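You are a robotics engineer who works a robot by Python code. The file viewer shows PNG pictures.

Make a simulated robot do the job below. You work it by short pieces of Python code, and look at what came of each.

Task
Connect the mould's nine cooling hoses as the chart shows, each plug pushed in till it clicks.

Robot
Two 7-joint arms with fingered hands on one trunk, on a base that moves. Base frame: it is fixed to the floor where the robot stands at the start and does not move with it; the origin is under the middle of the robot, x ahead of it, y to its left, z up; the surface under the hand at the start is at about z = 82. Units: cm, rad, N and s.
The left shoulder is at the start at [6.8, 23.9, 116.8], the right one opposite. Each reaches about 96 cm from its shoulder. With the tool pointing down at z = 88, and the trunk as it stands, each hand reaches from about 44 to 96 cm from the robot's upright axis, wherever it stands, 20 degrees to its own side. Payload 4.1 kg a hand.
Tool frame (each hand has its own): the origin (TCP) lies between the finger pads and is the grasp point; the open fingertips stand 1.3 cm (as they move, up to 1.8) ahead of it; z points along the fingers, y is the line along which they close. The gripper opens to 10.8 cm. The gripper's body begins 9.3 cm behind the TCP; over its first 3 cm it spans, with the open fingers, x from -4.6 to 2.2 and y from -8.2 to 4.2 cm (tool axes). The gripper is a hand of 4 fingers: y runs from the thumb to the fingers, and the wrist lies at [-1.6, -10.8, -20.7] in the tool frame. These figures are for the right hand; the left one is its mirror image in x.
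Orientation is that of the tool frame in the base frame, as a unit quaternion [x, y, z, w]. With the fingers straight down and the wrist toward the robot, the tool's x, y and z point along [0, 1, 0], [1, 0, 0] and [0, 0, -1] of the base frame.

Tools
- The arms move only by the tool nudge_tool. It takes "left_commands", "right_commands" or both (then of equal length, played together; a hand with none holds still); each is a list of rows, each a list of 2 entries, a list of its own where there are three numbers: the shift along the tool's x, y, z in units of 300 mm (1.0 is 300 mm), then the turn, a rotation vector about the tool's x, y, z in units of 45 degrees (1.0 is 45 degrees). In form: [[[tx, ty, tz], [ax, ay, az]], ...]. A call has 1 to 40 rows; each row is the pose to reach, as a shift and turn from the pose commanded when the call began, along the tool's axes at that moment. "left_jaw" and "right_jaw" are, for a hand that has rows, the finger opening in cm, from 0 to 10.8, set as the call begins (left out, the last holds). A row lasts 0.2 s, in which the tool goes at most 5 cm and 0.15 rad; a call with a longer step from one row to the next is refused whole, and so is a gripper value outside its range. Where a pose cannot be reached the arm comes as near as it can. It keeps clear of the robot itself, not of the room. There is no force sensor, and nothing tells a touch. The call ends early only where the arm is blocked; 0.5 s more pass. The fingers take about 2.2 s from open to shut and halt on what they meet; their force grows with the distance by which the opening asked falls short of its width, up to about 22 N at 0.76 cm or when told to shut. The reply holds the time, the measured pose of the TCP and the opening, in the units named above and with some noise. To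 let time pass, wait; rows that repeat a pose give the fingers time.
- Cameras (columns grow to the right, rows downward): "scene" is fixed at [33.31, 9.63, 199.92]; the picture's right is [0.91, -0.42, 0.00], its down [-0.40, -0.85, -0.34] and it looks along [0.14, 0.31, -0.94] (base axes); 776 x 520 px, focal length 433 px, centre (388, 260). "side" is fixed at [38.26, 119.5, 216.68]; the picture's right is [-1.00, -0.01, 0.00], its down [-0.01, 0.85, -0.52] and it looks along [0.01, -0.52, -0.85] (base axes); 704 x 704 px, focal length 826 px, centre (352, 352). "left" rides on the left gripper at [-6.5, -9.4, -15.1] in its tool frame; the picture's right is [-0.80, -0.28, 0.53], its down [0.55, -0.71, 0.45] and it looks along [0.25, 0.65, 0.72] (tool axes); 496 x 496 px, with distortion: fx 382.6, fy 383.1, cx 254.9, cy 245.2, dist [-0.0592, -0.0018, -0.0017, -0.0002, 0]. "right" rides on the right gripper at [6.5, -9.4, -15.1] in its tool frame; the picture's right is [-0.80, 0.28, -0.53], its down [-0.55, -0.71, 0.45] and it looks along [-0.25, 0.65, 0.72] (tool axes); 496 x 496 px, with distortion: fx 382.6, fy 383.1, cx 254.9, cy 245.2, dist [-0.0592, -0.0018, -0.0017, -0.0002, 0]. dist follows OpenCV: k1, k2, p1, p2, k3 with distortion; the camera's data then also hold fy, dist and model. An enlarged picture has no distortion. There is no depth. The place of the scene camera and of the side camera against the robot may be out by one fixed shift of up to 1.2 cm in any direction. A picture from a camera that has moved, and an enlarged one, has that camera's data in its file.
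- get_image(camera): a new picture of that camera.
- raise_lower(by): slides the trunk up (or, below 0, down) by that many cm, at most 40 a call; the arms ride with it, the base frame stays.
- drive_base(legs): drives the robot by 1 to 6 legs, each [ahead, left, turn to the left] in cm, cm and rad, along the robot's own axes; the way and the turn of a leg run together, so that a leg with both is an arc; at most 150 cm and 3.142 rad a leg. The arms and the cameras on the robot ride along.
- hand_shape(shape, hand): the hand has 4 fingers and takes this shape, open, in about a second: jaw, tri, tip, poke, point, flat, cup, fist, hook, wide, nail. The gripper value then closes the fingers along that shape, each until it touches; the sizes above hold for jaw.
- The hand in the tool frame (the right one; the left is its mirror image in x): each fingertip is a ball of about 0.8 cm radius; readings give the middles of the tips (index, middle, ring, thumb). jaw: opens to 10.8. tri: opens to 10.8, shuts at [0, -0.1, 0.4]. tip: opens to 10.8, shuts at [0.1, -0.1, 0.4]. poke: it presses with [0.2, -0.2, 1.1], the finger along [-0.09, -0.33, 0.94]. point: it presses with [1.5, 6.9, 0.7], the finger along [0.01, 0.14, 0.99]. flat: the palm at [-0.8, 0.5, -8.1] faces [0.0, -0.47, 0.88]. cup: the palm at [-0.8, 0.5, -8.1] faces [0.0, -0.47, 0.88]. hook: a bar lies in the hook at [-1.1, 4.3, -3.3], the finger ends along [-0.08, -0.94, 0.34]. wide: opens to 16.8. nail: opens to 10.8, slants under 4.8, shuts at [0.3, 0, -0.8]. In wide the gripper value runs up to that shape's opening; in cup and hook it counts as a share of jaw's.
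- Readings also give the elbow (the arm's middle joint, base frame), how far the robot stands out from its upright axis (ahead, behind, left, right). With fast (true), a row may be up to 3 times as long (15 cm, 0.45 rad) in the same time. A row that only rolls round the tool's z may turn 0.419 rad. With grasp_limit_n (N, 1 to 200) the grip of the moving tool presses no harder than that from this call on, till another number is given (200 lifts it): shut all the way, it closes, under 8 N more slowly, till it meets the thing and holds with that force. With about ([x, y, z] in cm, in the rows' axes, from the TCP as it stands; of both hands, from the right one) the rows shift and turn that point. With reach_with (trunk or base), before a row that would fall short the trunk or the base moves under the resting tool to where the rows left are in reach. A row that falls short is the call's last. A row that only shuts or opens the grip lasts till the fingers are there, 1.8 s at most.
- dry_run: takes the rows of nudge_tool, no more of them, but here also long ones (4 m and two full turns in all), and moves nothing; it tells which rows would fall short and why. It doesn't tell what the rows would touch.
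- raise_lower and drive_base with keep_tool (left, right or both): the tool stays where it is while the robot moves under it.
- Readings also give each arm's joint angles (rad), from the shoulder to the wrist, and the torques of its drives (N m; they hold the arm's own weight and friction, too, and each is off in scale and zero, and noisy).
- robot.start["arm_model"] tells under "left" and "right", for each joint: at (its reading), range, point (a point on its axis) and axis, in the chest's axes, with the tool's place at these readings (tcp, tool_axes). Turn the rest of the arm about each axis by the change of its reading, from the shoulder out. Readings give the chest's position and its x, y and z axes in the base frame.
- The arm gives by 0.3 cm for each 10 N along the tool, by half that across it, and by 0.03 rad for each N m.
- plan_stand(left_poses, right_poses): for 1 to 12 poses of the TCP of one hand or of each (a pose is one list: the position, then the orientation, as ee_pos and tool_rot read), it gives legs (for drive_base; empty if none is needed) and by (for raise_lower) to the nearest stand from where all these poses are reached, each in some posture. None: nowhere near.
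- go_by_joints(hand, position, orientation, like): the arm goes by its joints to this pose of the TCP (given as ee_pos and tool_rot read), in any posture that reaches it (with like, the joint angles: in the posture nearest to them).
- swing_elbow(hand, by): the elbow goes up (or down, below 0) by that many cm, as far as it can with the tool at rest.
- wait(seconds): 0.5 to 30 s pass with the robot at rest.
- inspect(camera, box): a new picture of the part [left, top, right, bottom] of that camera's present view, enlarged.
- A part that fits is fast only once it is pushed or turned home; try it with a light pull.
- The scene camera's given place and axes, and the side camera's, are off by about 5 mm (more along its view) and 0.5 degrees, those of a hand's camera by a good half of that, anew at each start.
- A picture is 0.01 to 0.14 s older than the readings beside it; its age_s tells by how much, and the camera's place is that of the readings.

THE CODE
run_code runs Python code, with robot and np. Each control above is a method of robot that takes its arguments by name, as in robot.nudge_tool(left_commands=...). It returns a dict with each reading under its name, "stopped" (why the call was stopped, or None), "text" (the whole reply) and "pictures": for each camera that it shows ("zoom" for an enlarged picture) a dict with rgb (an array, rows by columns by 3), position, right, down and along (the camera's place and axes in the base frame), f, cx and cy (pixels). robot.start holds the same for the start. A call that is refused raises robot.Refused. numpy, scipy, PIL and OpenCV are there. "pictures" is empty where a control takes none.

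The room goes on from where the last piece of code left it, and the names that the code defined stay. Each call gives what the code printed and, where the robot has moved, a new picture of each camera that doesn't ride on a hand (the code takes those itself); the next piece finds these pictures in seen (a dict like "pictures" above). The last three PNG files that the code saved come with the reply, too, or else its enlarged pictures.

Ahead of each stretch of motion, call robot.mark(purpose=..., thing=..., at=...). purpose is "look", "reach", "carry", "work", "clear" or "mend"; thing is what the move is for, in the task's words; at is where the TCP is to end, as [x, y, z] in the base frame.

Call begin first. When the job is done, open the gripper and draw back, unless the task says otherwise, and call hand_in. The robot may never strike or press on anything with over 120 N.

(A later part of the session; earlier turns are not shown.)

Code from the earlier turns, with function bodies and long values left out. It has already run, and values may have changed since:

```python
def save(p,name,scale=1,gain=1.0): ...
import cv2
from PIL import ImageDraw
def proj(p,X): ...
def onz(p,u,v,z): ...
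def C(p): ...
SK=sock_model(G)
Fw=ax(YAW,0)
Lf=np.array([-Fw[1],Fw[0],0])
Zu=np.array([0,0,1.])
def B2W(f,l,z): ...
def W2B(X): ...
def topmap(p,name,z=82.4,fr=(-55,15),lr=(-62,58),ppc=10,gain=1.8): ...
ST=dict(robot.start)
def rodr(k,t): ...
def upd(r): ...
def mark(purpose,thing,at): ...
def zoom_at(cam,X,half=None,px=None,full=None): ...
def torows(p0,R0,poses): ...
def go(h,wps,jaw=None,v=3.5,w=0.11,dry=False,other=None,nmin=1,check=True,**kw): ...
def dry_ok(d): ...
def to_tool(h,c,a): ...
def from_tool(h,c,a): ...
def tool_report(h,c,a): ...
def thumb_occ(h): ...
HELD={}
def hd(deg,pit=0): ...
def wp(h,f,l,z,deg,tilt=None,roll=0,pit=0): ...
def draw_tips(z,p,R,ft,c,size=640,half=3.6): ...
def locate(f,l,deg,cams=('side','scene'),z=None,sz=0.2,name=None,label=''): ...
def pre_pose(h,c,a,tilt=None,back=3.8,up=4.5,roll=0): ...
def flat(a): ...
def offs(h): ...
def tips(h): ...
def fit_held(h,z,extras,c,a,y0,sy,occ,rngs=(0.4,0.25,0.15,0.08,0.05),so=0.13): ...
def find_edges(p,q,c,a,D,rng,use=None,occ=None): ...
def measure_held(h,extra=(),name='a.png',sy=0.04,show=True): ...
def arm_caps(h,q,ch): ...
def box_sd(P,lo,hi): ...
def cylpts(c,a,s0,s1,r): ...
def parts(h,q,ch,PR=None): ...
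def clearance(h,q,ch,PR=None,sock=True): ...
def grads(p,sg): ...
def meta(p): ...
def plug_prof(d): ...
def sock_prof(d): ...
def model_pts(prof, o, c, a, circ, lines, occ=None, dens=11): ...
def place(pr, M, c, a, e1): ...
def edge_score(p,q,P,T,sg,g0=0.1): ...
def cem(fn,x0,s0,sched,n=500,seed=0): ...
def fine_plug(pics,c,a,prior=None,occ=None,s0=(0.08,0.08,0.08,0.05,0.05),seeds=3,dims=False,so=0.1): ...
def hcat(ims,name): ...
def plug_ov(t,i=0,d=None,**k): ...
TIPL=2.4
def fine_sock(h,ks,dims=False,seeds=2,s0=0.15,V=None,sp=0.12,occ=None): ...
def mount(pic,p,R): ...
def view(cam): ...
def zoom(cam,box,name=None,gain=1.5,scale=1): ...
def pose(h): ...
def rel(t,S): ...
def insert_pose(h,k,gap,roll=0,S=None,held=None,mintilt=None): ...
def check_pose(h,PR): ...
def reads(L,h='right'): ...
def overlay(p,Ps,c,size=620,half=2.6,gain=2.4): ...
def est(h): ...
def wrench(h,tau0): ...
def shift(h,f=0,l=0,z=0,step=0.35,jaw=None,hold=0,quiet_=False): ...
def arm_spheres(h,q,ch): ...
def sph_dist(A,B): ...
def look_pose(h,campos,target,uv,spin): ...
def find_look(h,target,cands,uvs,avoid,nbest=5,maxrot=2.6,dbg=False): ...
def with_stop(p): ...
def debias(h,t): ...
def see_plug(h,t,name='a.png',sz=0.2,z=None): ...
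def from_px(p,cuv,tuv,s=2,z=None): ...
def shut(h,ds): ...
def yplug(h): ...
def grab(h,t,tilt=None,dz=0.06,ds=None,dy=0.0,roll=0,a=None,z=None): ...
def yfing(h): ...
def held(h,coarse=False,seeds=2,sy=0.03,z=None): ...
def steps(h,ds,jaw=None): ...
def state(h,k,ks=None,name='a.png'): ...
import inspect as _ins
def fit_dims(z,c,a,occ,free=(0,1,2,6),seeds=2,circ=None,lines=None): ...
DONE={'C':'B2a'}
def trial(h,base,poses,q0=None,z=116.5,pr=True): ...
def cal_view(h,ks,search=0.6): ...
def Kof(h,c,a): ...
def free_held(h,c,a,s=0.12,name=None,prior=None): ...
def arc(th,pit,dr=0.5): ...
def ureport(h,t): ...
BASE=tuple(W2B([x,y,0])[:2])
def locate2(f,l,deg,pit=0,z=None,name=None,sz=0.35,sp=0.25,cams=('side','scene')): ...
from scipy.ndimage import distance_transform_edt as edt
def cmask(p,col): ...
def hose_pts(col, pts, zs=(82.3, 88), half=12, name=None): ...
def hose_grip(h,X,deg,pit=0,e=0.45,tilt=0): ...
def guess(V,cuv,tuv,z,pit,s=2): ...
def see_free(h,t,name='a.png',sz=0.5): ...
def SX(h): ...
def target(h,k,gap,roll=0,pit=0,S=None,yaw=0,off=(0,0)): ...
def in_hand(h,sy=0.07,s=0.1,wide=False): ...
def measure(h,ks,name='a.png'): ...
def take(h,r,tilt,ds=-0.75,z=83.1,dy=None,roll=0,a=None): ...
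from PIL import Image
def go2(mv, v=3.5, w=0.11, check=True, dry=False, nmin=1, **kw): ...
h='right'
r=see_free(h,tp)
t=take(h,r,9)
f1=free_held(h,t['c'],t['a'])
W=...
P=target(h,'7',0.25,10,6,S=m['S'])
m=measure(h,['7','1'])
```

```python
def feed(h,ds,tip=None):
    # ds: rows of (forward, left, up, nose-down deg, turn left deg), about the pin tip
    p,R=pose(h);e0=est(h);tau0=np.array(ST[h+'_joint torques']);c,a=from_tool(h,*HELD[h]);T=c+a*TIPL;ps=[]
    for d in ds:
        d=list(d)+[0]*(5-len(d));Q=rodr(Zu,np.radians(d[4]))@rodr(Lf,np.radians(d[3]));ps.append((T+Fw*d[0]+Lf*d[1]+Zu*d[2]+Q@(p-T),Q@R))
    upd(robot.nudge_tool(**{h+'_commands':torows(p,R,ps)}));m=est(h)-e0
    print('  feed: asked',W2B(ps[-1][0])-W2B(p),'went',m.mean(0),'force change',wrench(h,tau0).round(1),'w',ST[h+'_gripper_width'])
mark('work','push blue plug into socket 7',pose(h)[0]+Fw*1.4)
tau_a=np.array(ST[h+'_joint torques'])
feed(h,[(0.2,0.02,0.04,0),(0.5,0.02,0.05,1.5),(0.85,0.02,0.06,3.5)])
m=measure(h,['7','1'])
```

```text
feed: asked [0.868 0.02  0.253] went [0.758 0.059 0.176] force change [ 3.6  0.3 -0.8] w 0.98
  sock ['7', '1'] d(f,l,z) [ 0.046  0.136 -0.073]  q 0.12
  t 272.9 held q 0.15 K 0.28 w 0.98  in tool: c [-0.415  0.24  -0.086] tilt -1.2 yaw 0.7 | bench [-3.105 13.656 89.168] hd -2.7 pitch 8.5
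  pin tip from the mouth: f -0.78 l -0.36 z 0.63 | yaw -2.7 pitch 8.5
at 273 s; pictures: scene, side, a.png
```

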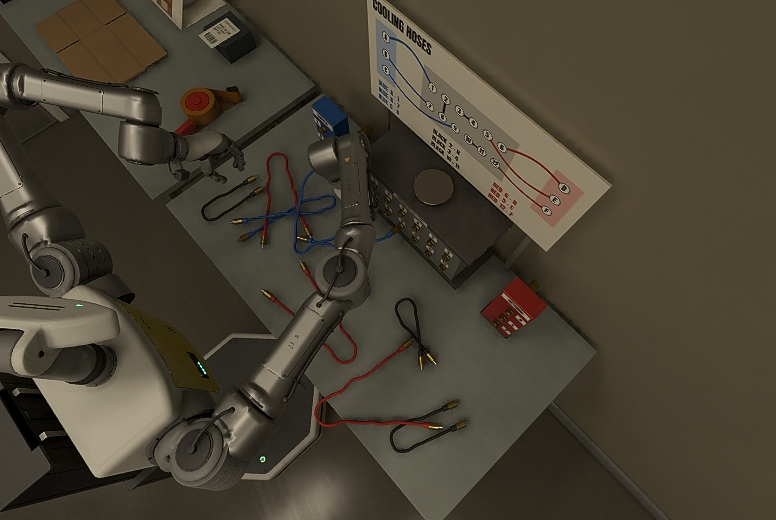

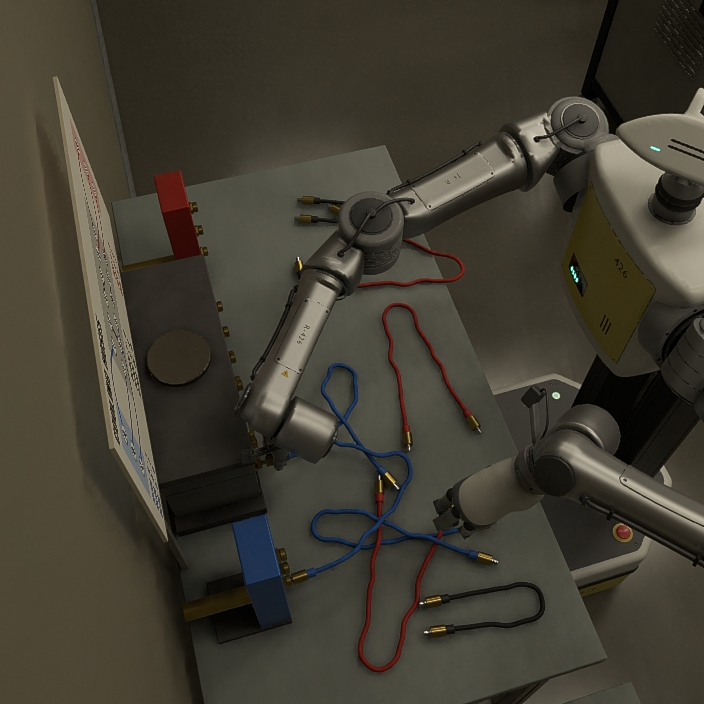

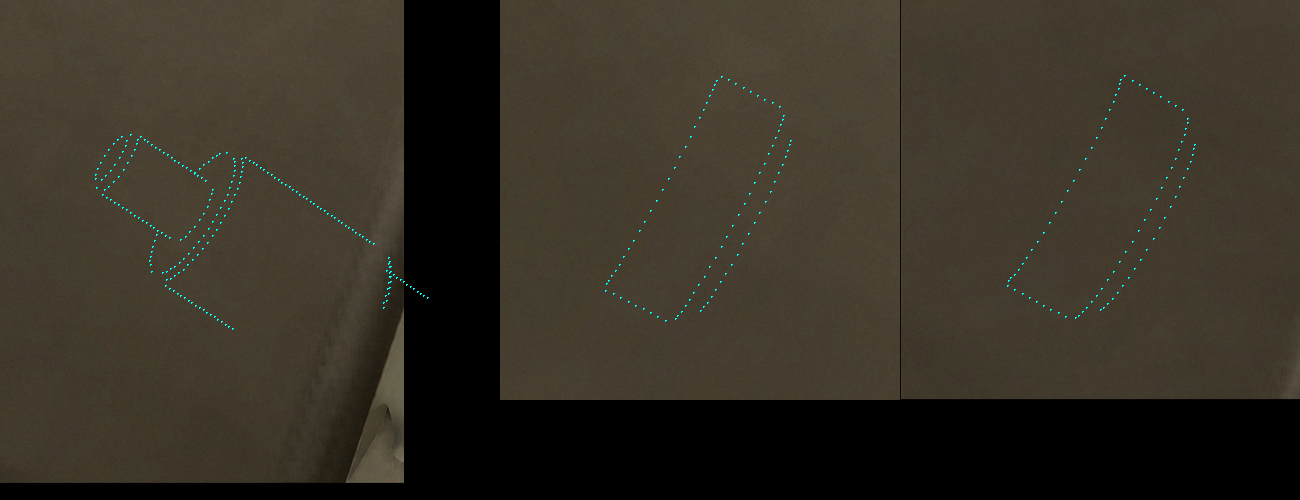

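```python
def side_at(k,name='a.png',half=5,cams=('side','scene')):
    ims=[]
    for cam in cams:
        z=zoom_at(cam,SK[k]-Fw*1.5,half=half);q=C(z);uv=proj(q,SK[k]-Fw*1.5);px=half*q['f']/((SK[k]-q['position'])@q['along'])
        im=Image.fromarray(np.clip(z['rgb']*1.8,0,255).astype(np.uint8)).crop((int(uv[0]-px),int(uv[1]-px),int(uv[0]+px),int(uv[1]+px))).resize((700,700),Image.LANCZOS);ims.append(im)
    hcat(ims,name)
side_at('7');save(view(h),'b.png')
check_pose(h,pose(h))
```

```text
pose check: err 0.000 margin 0.23 wrist:plate 5.5 fore:plate 5.7 elbow:plate 13.6 j7:plate 3.3 cam:plate 1.3 hand:s2 1.1
at 273 s; pictures: a.png, b.png
```

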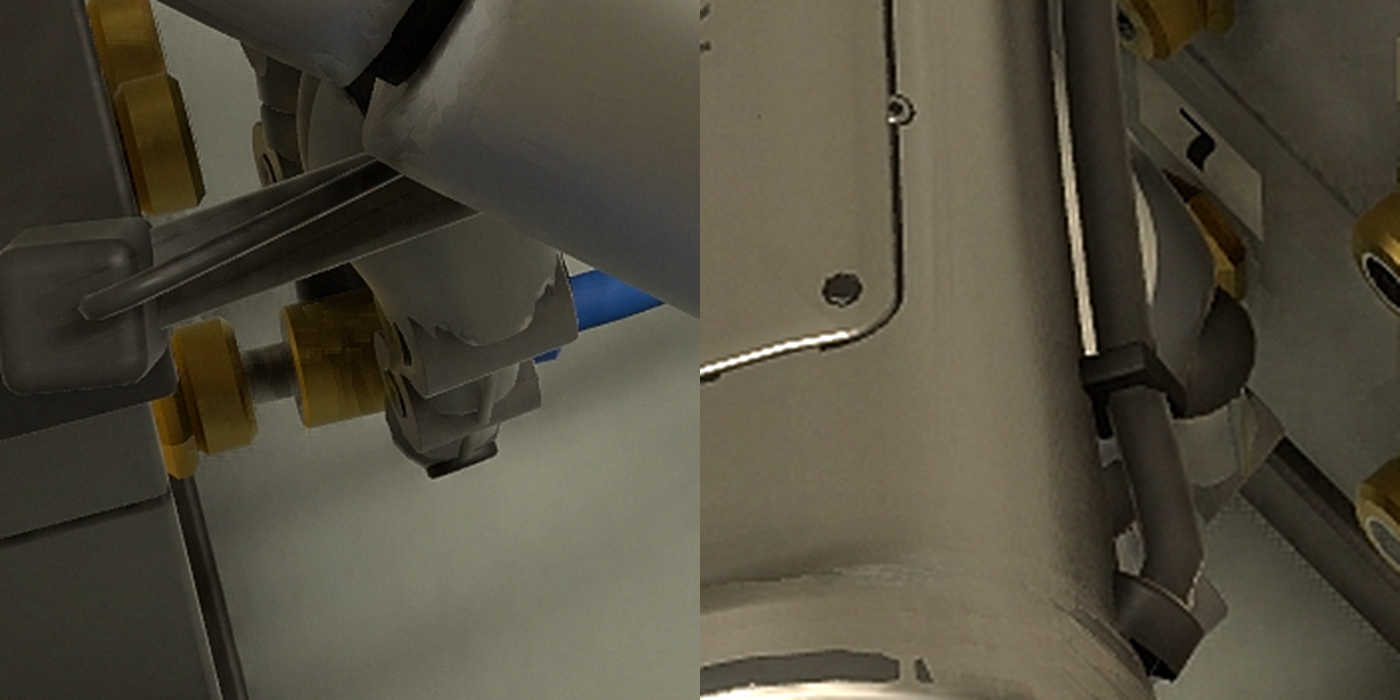

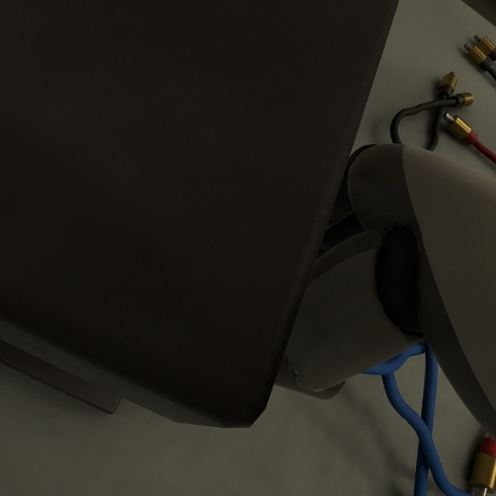

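```python
feed(h,[(0.4,0,0),(0.8,0,0),(1.1,0,0),(1.35,0,0)])
print(wrench(h,tau_a).round(1),ST[h+'_fingertips'])
side_at('7',cams=('side',))
```

```text
feed: asked [ 1.35 -0.    0.  ] went [0.765 0.114 0.143] force change [19.9  5.3 -2.3] w 1.02
[23.5  5.5 -3. ] [[0.84, 1.41, 0.5], [-0.97, 1.37, 0.38], [-2.64, -0.46, -7.12], [-0.02, -1.37, 0.31]]
at 274 s; pictures: scene, side, a.png
```

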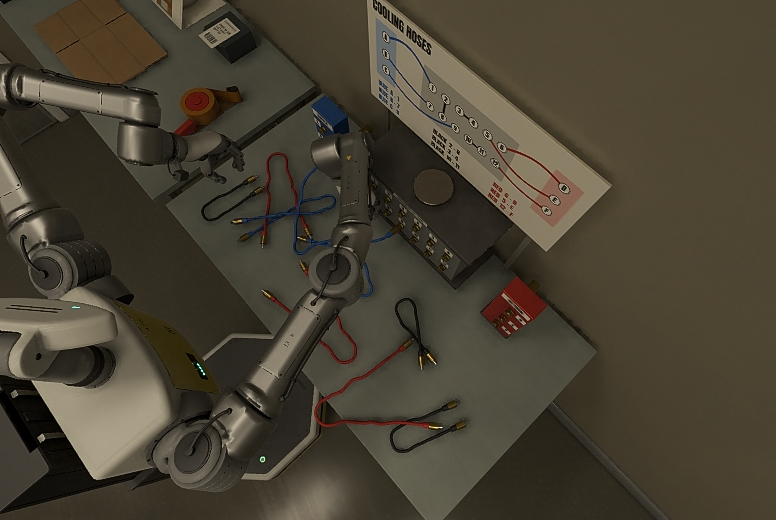

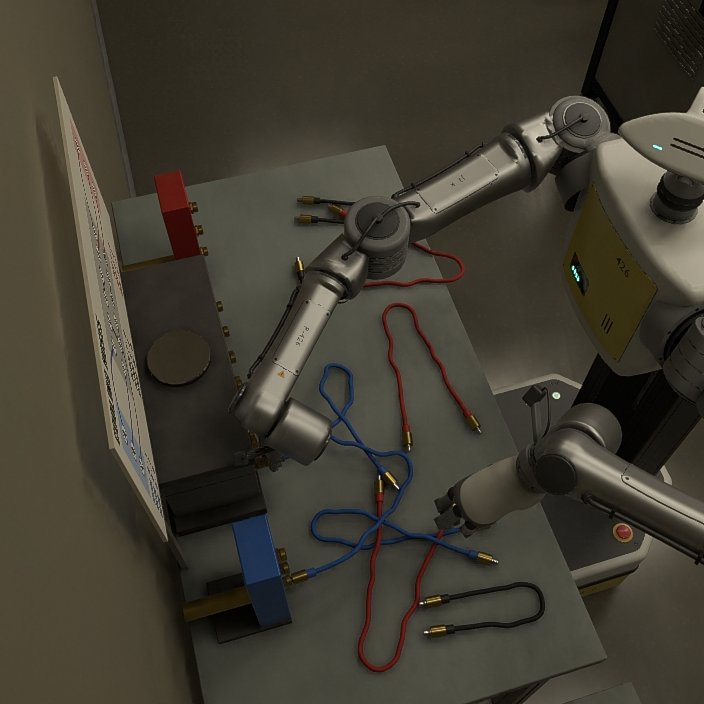

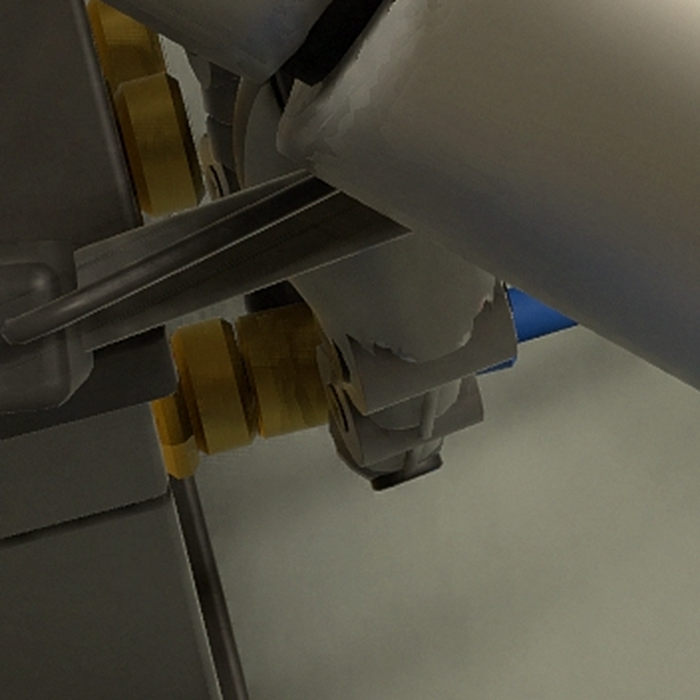

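```python
mark('work','light pull on the blue plug in socket 7',pose(h)[0]-Fw*0.3)
feed(h,[(-0.5,0,0),(-1.0,0,0)])
print(wrench(h,tau_a).round(1))
side_at('7',cams=('side',))
V=zoom('side',[150,130,620,700]);topmap(V,'c.png')
z=zoom_at('side',B2W(-20,17,83),half=12);save(z,'b.png')
```

```text
feed: asked [-1.  0.  0.] went [-0.048 -0.096  0.019] force change [-29.3  -7.2  -2.4] w 1.01
[-6.  -1.1 -5.8]
at 275 s; pictures: scene, side, a.png, c.png, b.png
```

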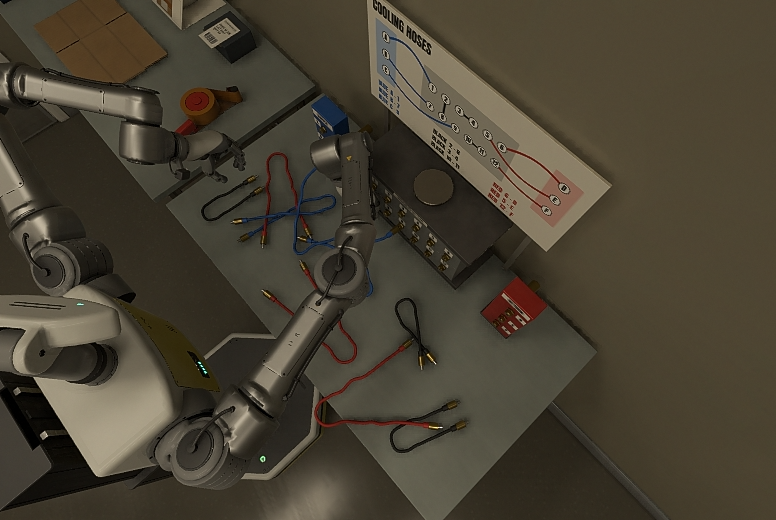

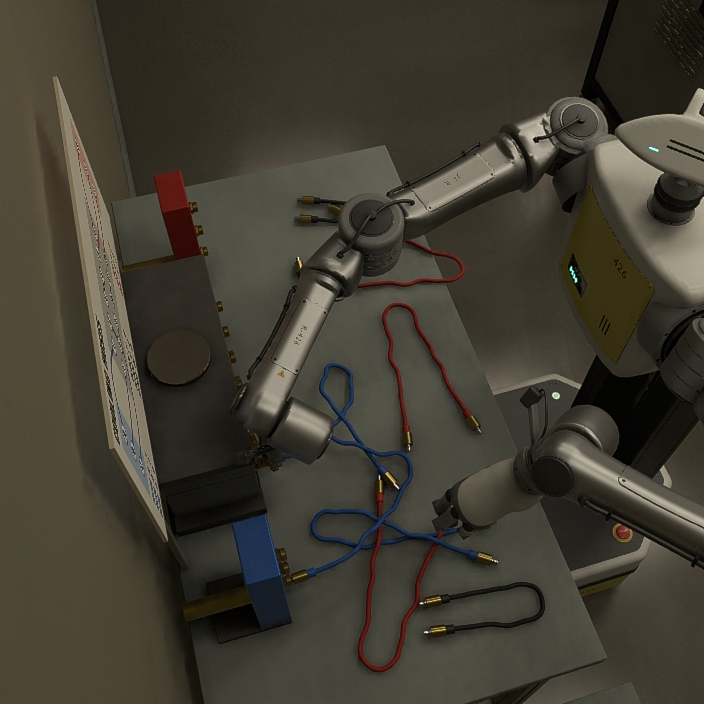

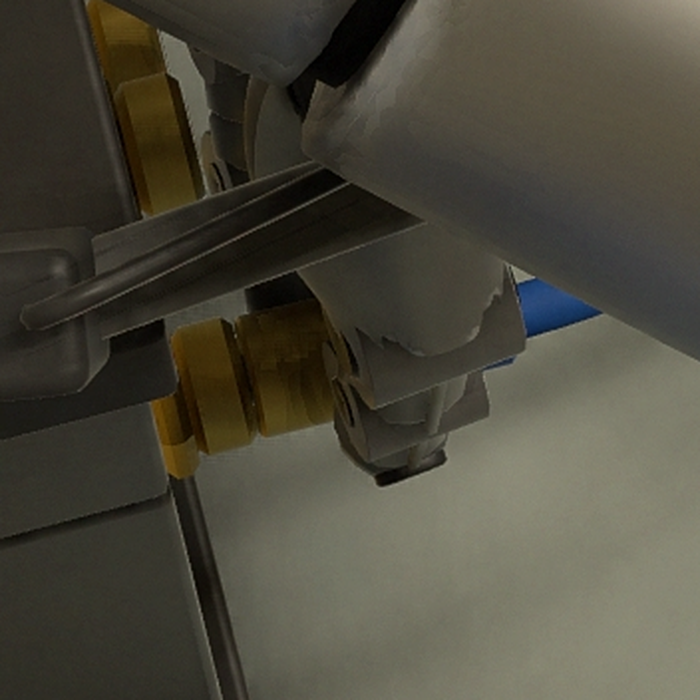

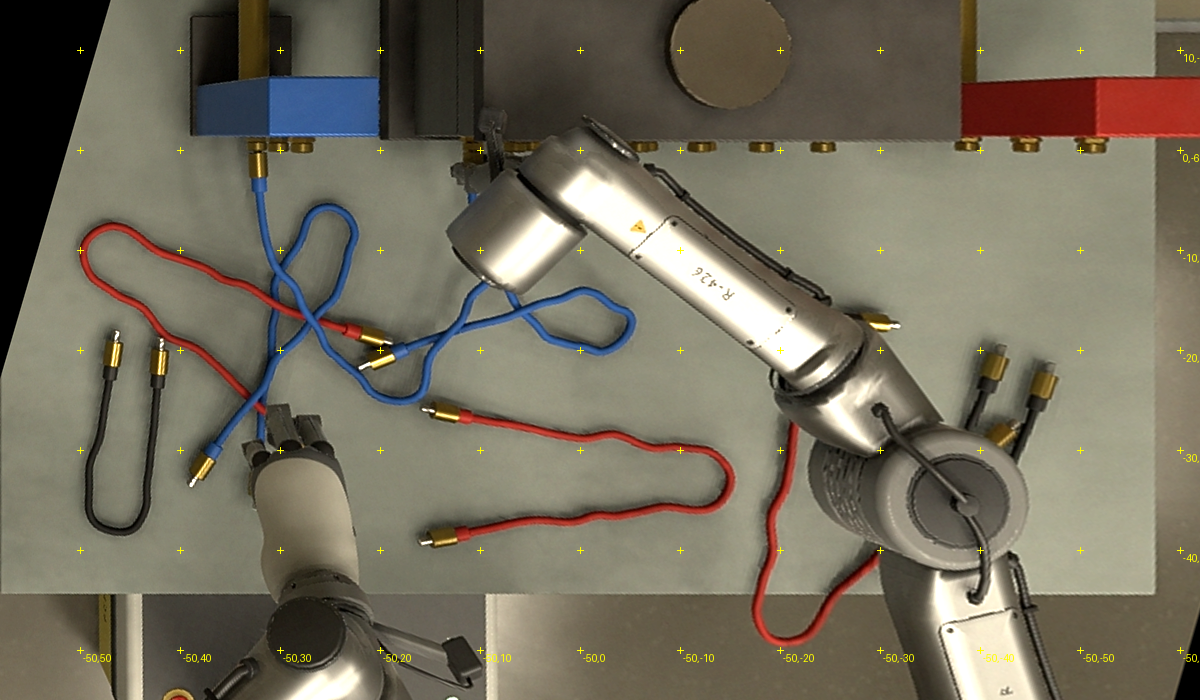

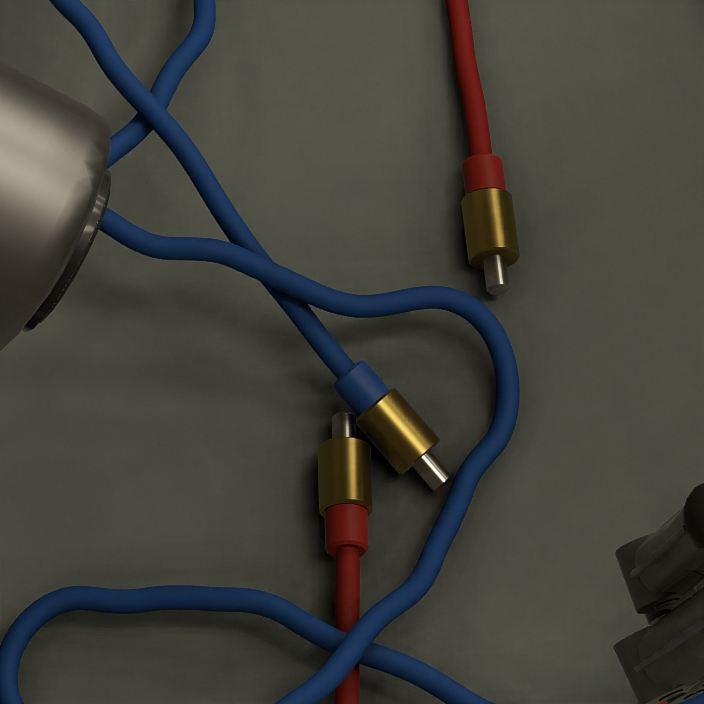

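```python
DONE['7']='B3p'
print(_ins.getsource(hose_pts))
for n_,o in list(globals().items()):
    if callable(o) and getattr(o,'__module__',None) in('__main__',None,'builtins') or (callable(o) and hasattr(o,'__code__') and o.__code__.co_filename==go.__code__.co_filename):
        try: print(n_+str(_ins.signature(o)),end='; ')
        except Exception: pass
V=view('right');Image.fromarray(np.clip(V['rgb']*1.8,0,255).astype(np.uint8)).resize((992,992),Image.LANCZOS).save('a.png')
```

```text
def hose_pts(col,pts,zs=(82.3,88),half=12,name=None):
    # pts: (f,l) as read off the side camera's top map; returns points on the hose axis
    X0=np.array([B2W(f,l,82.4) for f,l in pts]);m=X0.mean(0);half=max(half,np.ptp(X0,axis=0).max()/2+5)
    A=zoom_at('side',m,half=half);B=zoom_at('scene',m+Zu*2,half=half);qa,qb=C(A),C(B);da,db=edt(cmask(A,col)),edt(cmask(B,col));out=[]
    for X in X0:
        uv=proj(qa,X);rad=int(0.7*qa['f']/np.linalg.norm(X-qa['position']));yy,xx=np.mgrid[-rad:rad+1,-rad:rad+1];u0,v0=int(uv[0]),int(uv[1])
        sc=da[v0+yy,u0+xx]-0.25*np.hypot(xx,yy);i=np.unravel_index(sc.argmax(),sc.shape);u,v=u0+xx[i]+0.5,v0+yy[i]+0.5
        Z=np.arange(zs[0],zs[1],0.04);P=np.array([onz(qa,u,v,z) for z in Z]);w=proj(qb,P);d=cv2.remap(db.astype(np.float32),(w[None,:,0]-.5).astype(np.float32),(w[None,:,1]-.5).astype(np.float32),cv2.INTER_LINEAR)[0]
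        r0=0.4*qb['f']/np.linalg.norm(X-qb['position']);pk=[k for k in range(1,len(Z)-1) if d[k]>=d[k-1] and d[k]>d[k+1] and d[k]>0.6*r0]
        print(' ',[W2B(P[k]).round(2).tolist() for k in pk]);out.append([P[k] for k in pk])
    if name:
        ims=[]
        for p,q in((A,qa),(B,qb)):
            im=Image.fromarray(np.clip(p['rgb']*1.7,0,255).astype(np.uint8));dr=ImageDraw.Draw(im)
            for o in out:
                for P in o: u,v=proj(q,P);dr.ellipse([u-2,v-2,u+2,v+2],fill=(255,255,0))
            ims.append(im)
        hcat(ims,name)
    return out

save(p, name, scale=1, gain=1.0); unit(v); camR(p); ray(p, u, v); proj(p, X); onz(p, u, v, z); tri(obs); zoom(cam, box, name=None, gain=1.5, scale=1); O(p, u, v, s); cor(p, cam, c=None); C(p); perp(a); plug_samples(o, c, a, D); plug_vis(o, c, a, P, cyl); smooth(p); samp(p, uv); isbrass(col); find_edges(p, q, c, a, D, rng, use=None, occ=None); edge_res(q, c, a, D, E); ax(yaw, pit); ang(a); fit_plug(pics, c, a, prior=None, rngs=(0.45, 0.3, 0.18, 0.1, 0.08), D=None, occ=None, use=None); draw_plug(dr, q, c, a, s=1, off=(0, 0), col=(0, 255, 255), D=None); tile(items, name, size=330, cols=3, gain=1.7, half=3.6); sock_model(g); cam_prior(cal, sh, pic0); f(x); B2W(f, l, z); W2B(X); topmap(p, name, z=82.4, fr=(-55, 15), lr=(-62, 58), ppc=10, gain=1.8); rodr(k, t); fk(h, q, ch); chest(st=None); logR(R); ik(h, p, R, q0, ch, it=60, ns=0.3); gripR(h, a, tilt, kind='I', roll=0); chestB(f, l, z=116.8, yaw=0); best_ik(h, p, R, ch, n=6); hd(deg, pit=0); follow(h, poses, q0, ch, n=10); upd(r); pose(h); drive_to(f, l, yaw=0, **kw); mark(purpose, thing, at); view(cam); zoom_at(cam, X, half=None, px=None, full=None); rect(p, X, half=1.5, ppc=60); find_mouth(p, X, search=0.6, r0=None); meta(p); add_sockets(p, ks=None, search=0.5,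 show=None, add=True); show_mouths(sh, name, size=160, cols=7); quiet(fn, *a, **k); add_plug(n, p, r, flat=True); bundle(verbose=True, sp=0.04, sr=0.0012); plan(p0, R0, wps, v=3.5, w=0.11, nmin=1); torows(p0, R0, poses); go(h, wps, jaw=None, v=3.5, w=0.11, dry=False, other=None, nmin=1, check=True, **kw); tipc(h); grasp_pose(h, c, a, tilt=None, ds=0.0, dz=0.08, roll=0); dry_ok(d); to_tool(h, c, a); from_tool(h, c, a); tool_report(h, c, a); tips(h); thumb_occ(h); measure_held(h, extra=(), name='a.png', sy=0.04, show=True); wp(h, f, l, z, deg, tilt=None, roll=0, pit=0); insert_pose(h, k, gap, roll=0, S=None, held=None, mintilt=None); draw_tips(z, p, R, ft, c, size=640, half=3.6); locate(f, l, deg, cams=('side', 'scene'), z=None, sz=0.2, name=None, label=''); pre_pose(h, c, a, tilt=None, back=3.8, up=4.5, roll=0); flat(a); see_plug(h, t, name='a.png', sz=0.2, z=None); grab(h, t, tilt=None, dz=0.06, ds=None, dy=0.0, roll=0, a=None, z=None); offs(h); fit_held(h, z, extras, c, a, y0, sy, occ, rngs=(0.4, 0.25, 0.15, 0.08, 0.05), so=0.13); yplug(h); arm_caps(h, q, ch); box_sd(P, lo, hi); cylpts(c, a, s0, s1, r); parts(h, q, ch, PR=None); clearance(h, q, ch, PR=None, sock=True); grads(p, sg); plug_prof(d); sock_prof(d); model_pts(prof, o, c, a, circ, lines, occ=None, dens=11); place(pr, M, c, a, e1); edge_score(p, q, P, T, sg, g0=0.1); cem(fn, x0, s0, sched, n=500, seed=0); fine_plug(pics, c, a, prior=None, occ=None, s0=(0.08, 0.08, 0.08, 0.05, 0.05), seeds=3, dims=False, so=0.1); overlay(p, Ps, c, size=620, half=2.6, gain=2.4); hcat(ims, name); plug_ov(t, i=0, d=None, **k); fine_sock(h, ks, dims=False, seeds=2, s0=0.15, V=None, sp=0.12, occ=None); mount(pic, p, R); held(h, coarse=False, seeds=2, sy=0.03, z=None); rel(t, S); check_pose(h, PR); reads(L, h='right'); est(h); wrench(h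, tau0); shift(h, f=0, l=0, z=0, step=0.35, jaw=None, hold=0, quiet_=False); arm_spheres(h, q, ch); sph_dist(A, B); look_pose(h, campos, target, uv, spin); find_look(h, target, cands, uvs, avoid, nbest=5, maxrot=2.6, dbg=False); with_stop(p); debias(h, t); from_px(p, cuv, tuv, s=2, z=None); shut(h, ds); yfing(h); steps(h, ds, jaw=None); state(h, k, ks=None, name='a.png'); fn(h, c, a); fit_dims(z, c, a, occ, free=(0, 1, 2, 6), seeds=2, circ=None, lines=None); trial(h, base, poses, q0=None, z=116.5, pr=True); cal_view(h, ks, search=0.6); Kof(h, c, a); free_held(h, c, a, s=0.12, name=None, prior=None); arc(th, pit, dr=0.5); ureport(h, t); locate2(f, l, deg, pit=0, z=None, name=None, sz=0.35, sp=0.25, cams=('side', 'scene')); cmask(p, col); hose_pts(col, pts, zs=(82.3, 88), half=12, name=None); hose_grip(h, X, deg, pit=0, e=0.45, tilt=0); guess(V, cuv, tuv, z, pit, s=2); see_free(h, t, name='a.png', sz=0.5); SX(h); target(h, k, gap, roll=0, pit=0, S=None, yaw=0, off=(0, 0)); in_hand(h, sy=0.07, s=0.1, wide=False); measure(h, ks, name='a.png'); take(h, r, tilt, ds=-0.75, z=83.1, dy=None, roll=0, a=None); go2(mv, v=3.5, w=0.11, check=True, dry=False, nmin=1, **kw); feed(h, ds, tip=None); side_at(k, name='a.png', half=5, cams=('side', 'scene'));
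at 275 s; pictures: a.png
```

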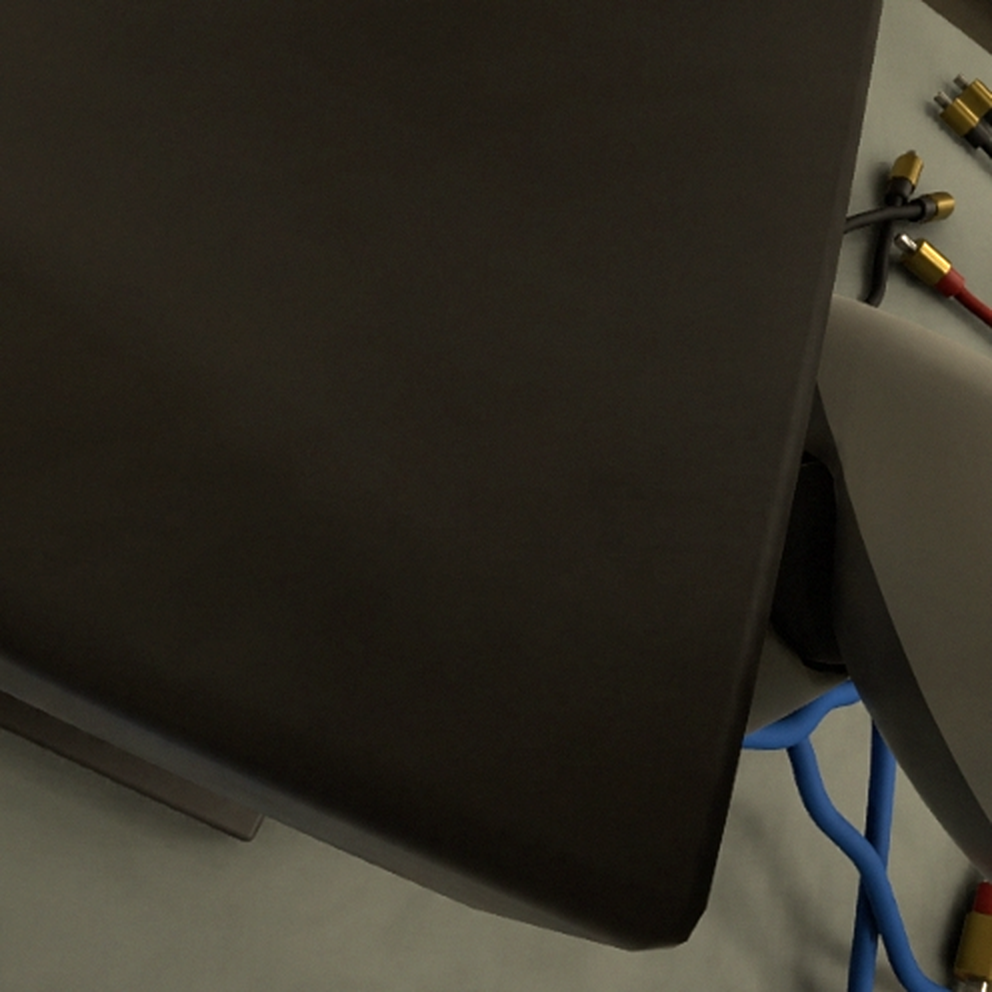

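```python
def hose_pts2(col,pts,cam='scene',zs=(82.3,88),half=12,name=None,B=None):
    X0=np.array([B2W(f,l,82.4) for f,l in pts]);m=X0.mean(0);half=max(half,np.ptp(X0,axis=0).max()/2+5)
    A=zoom_at('side',m,half=half);B=B or zoom_at(cam,m+Zu*2,half=half);qa,qb=C(A),C(B);da,db=edt(cmask(A,col)),edt(cmask(B,col));out=[]
    for X in X0:
        uv=proj(qa,X);rad=int(0.7*qa['f']/np.linalg.norm(X-qa['position']));yy,xx=np.mgrid[-rad:rad+1,-rad:rad+1];u0,v0=int(uv[0]),int(uv[1])
        sc=da[v0+yy,u0+xx]-0.25*np.hypot(xx,yy);i=np.unravel_index(sc.argmax(),sc.shape);u,v=u0+xx[i]+0.5,v0+yy[i]+0.5
        Z=np.arange(zs[0],zs[1],0.04);P=np.array([onz(qa,u,v,z) for z in Z]);w=proj(qb,P);d=cv2.remap(db.astype(np.float32),(w[None,:,0]-.5).astype(np.float32),(w[None,:,1]-.5).astype(np.float32),cv2.INTER_LINEAR)[0]
        r0=0.4*qb['f']/np.linalg.norm(X-qb['position']);pk=[k for k in range(1,len(Z)-1) if d[k]>=d[k-1] and d[k]>d[k+1] and d[k]>0.6*r0]
        print(' ',[W2B(P[k]).round(2).tolist() for k in pk]);out.append([P[k] for k in pk])
    if name:
        ims=[]
        for p,q in((A,qa),(B,qb)):
            im=Image.fromarray(np.clip(p['rgb']*1.7,0,255).astype(np.uint8));dr=ImageDraw.Draw(im)
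            for o in out:
                for P in o: u,v=proj(q,P);dr.ellipse([u-2,v-2,u+2,v+2],fill=(255,255,0))
            ims.append(im)
        hcat(ims,name)
    return out
o=hose_pts2('blue',[(-15.2,3.5),(-16.6,7),(-17,9),(-17.5,11),(-18.8,15.5),(-14.5,10.5),(-20,14.5)],cam='right',name='a.png')
tq=locate2(-21,20,120,cams=('side',))
```

```text
[]
  [[-16.35, 7.81, 84.02]]
  [[-16.48, 10.95, 86.7]]
  [[-17.03, 12.71, 86.18]]
  [[-18.7, 16.29, 84.5]]
  [[-13.86, 12.69, 86.7]]
  [[-19.78, 15.02, 83.38], [-19.46, 15.86, 85.34], [-19.12, 16.78, 87.46]]
[-20.607  20.225  83.146] hd 115.5 pitch -16.3 inl 59 [98]
at 275 s; pictures: a.png
```

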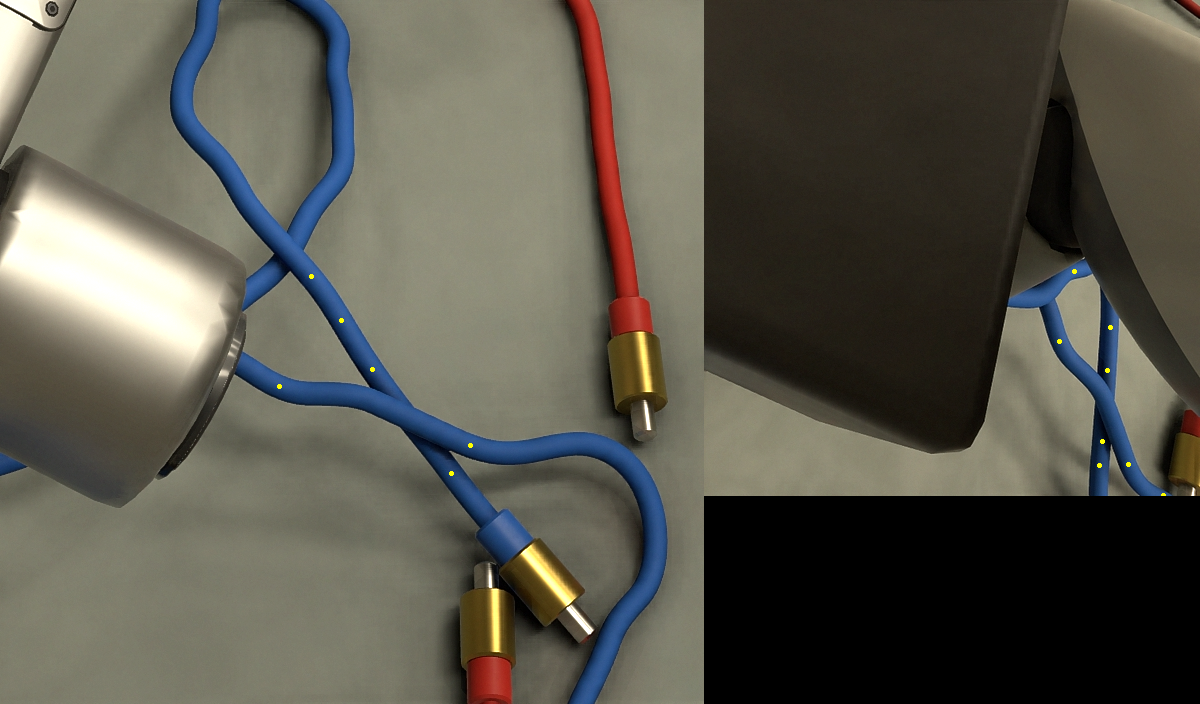

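```python
p,R=pose(h)
W=[(p-R[:,2]*4.0-Fw*0.8,R),wp(h,-11,10,97,25,tilt=8,roll=5),wp(h,-13.5,0.5,92,92,tilt=4)]
trial(h,BASE,W)
mark('reach','free leg of the blue hose',W[-1][0])
go2({h:(W,2.6,2)},w=0.12)
topmap(zoom('side',[150,130,620,700]),'c.png')
V=view('right');Image.fromarray(np.clip(V['rgb']*1.8,0,255).astype(np.uint8)).resize((992,992),Image.LANCZOS).save('a.png')
```

```text
[-3.3 13.2 93.2] err 0.000 mg 0.39 worst 0.000 0.27 [ 1.8  0.2 -1.8  0.8 -1.4  1.6 -0.6] elbow [-26.  -6. 124.] hand:s2 1.4
  [-11.  10.  97.] err 0.000 mg 0.55 worst 0.000 0.41 [ 2.   0.4 -1.9  1.4 -1.5  1.5 -0.6] elbow [-27. -12. 134.] 
  [-13.5   0.5  92. ] err 0.000 mg 0.57 worst 0.000 0.57 [ 1.8  0.9 -1.8  1.9 -2.1  1.  -1.4] elbow [-29. -31. 130.] 
right n=19 at [-13.689   0.54   92.131] err [-0.189  0.04   0.131] rot [-0.002  0.003  0.001] w 2.8
at 280 s; pictures: scene, side, c.png, a.png
```

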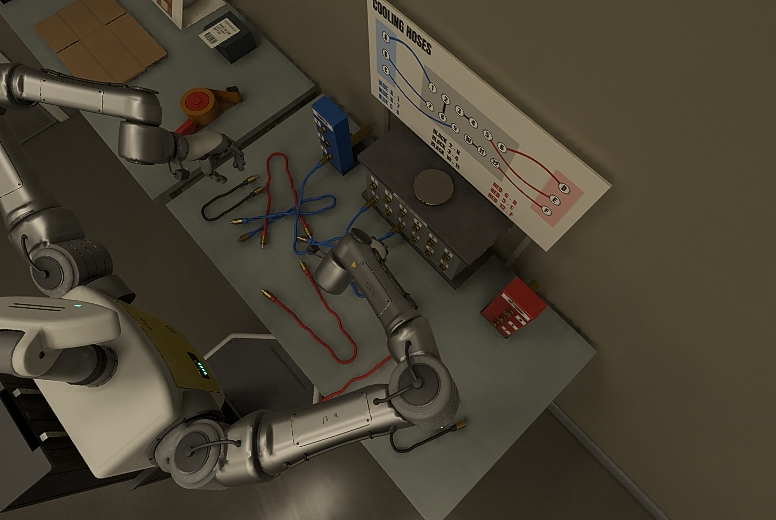

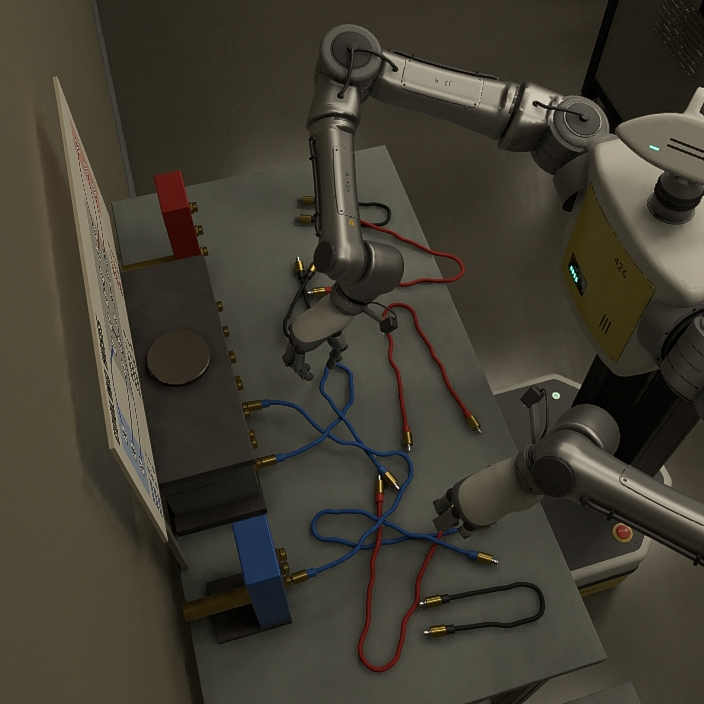

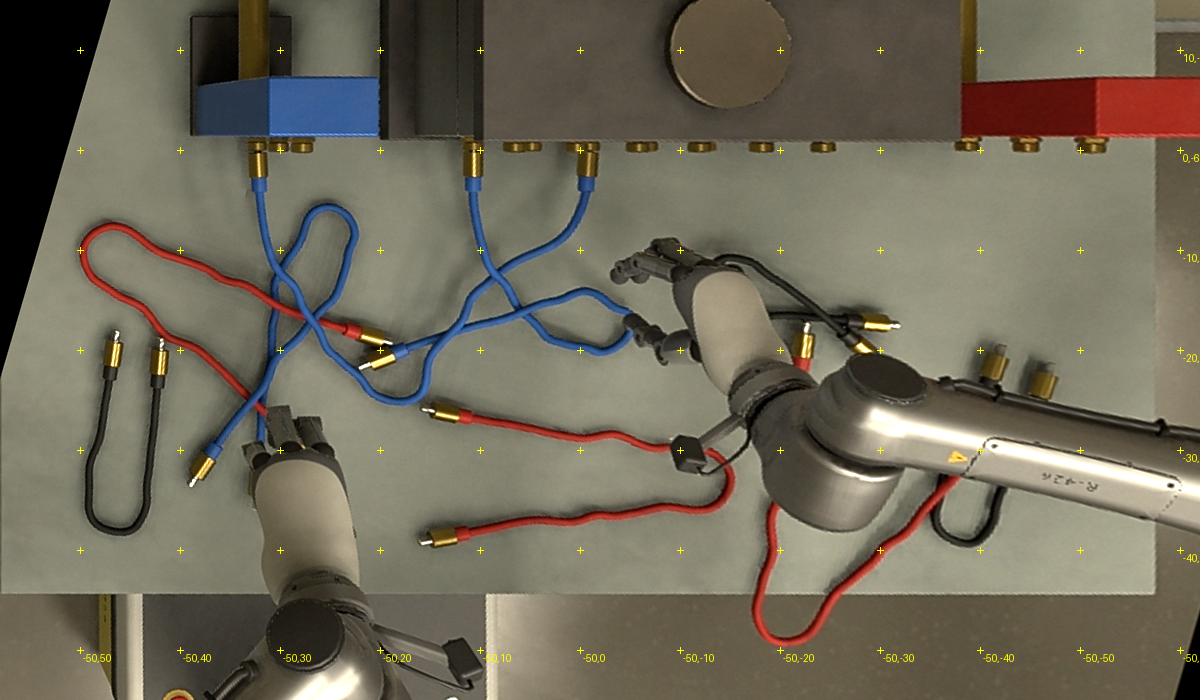

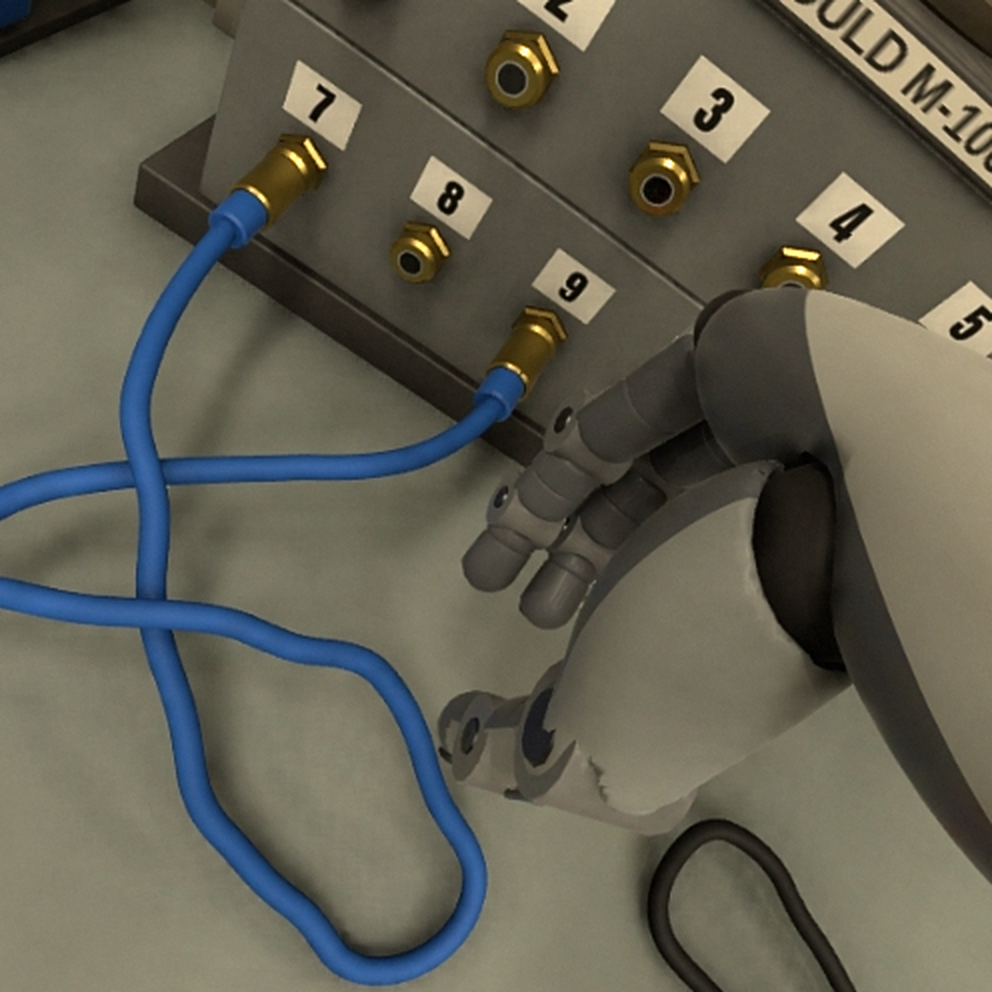

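```python
o=hose_pts2('blue',[(-14.6,-2.5),(-14,-0.5),(-14.6,1.5),(-15.2,3.5),(-16,5.5),(-16.7,7.5),(-17.1,9.5),(-18,4.5),(-19.7,2),(-20.3,-1),(-15,7.5),(-13,8.5),(-15,11)],cam='right',zs=(82.3,90),name='a.png',B=view('right'))
```

```text
[[-14.55, -1.1, 84.54], [-14.39, -0.39, 85.82]]
  [[-13.54, 1.92, 86.9]]
  [[-14.1, 3.96, 87.22]]
  [[-14.6, 5.99, 87.38]]
  [[-16.15, 5.84, 82.82], [-16.1, 6.02, 83.18], [-16.05, 6.22, 83.58], [-16.01, 6.36, 83.86], [-15.97, 6.5, 84.14], [-15.93, 6.63, 84.42], [-15.9, 6.75, 84.66], [-15.86, 6.89, 84.94], [-15.81, 7.11, 85.38], [-15.76, 7.29, 85.74], [-15.73, 7.39, 85.94], [-15.7, 7.51, 86.18], [-15.54, 8.09, 87.34], [-15.53, 8.12, 87.42]]
  [[-16.16, 9.61, 86.86]]
  [[-16.68, 11.41, 86.54]]
  [[-17.81, 4.11, 82.42], [-17.78, 4.24, 82.66], [-17.75, 4.32, 82.82], [-17.71, 4.48, 83.14], [-17.68, 4.56, 83.3], [-17.63, 4.74, 83.66], [-17.55, 5.01, 84.18], [-17.48, 5.25, 84.66], [-17.4, 5.54, 85.22], [-17.35, 5.72, 85.58], [-17.29, 5.94, 86.02], [-17.23, 6.15, 86.42], [-17.18, 6.31, 86.74], [-17.14, 6.43, 86.98], [-17.11, 6.55, 87.22], [-17.06, 6.71, 87.54], [-17.03, 6.82, 87.74], [-16.97, 7.02, 88.14], [-16.94, 7.12, 88.34], [-16.92, 7.22, 88.54], [-16.89, 7.32, 88.74], [-16.85, 7.45, 88.98], [-16.82, 7.57, 89.22], [-16.77, 7.71, 89.5]]
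  [[-18.95, 2.77, 84.1], [-18.93, 2.83, 84.22], [-18.06, 5.75, 89.78]]
  [[-19.85, -0.92, 83.02]]
  [[-14.45, 7.99, 84.86], [-14.18, 9.04, 87.02], [-13.83, 10.41, 89.82]]
  [[-12.13, 10.14, 85.98], [-12.08, 10.35, 86.42], [-12.01, 10.65, 87.06], [-11.93, 11.03, 87.86], [-11.9, 11.15, 88.1], [-11.88, 11.26, 88.34], [-11.85, 11.37, 88.58]]
  [[-14.97, 11.06, 82.46], [-14.44, 12.97, 86.66]]
at 280 s; pictures: a.png
```

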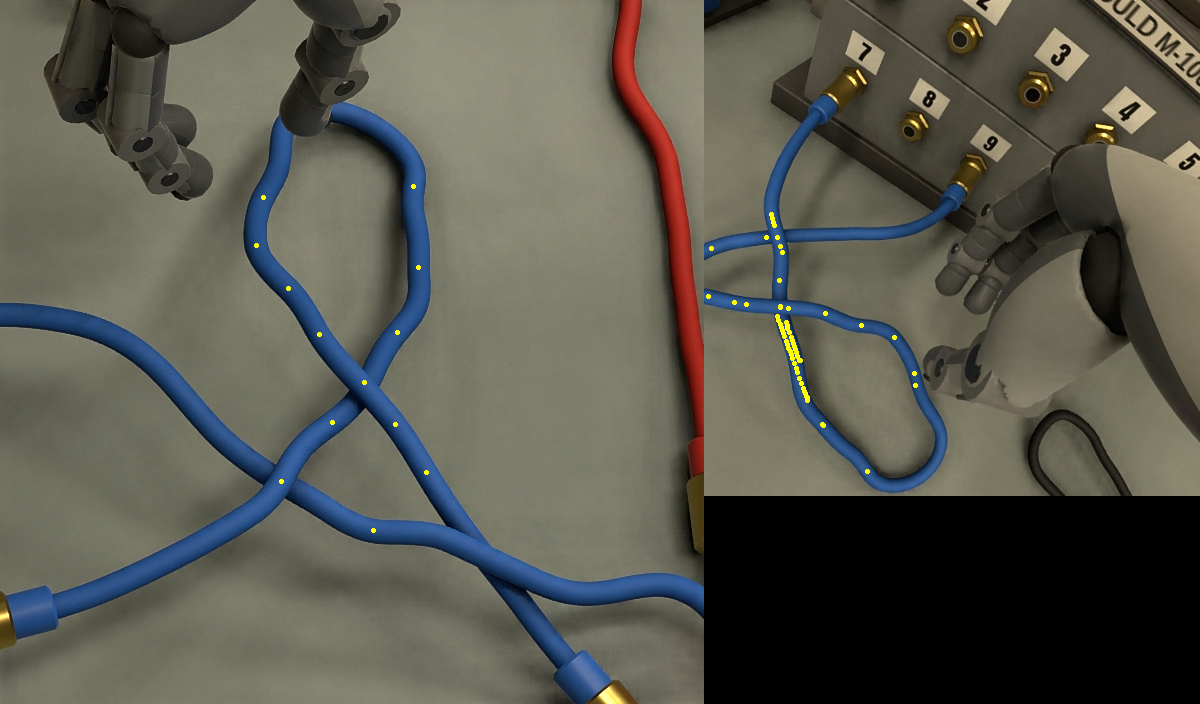

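```python
X=B2W(-14.15,4.2,87.24);g,R=hose_grip(h,X,105,5)
mark('reach','free leg of the blue hose',g)
go(h,[(g+Zu*2.2-hd(105)*0.6,R),(g,R)],v=2.5,check=False)
upd(robot.nudge_tool(right_commands=[[[0,0,0],[0,0,0]]]*2,right_jaw=0));print(ST['right_gripper_width'],ST['right_fingertips'])
V=view('right');Image.fromarray(np.clip(V['rgb']*1.8,0,255).astype(np.uint8)).resize((992,992),Image.LANCZOS).save('a.png')
if ST['right_gripper_width']>0.3:
    W=[hose_grip(h,B2W(-16.5,-1.5,87.5),100,0),hose_grip(h,B2W(-19,-6.5,86.5),98,0)]
    mark('carry','draw the blue hose end out from under the C-9 hose',W[-1][0])
    go(h,W,v=2.2)
    topmap(zoom('side',[150,130,620,700]),'c.png')
    V=view('right');Image.fromarray(np.clip(V['rgb']*1.8,0,255).astype(np.uint8)).resize((992,992),Image.LANCZOS).save('b.png')
```

```text
right n=5 at [-14.211   4.147  86.919] err [-0.107 -0.075 -0.221] rot [-0.003 -0.003  0.003] w 2.8
0.0 [[0.97, 0.54, 0.56], [-0.96, 0.51, 0.59], [-2.74, -0.81, -6.04], [-0.13, -1.79, 0.39]]
at 284 s; pictures: scene, side, a.png
```

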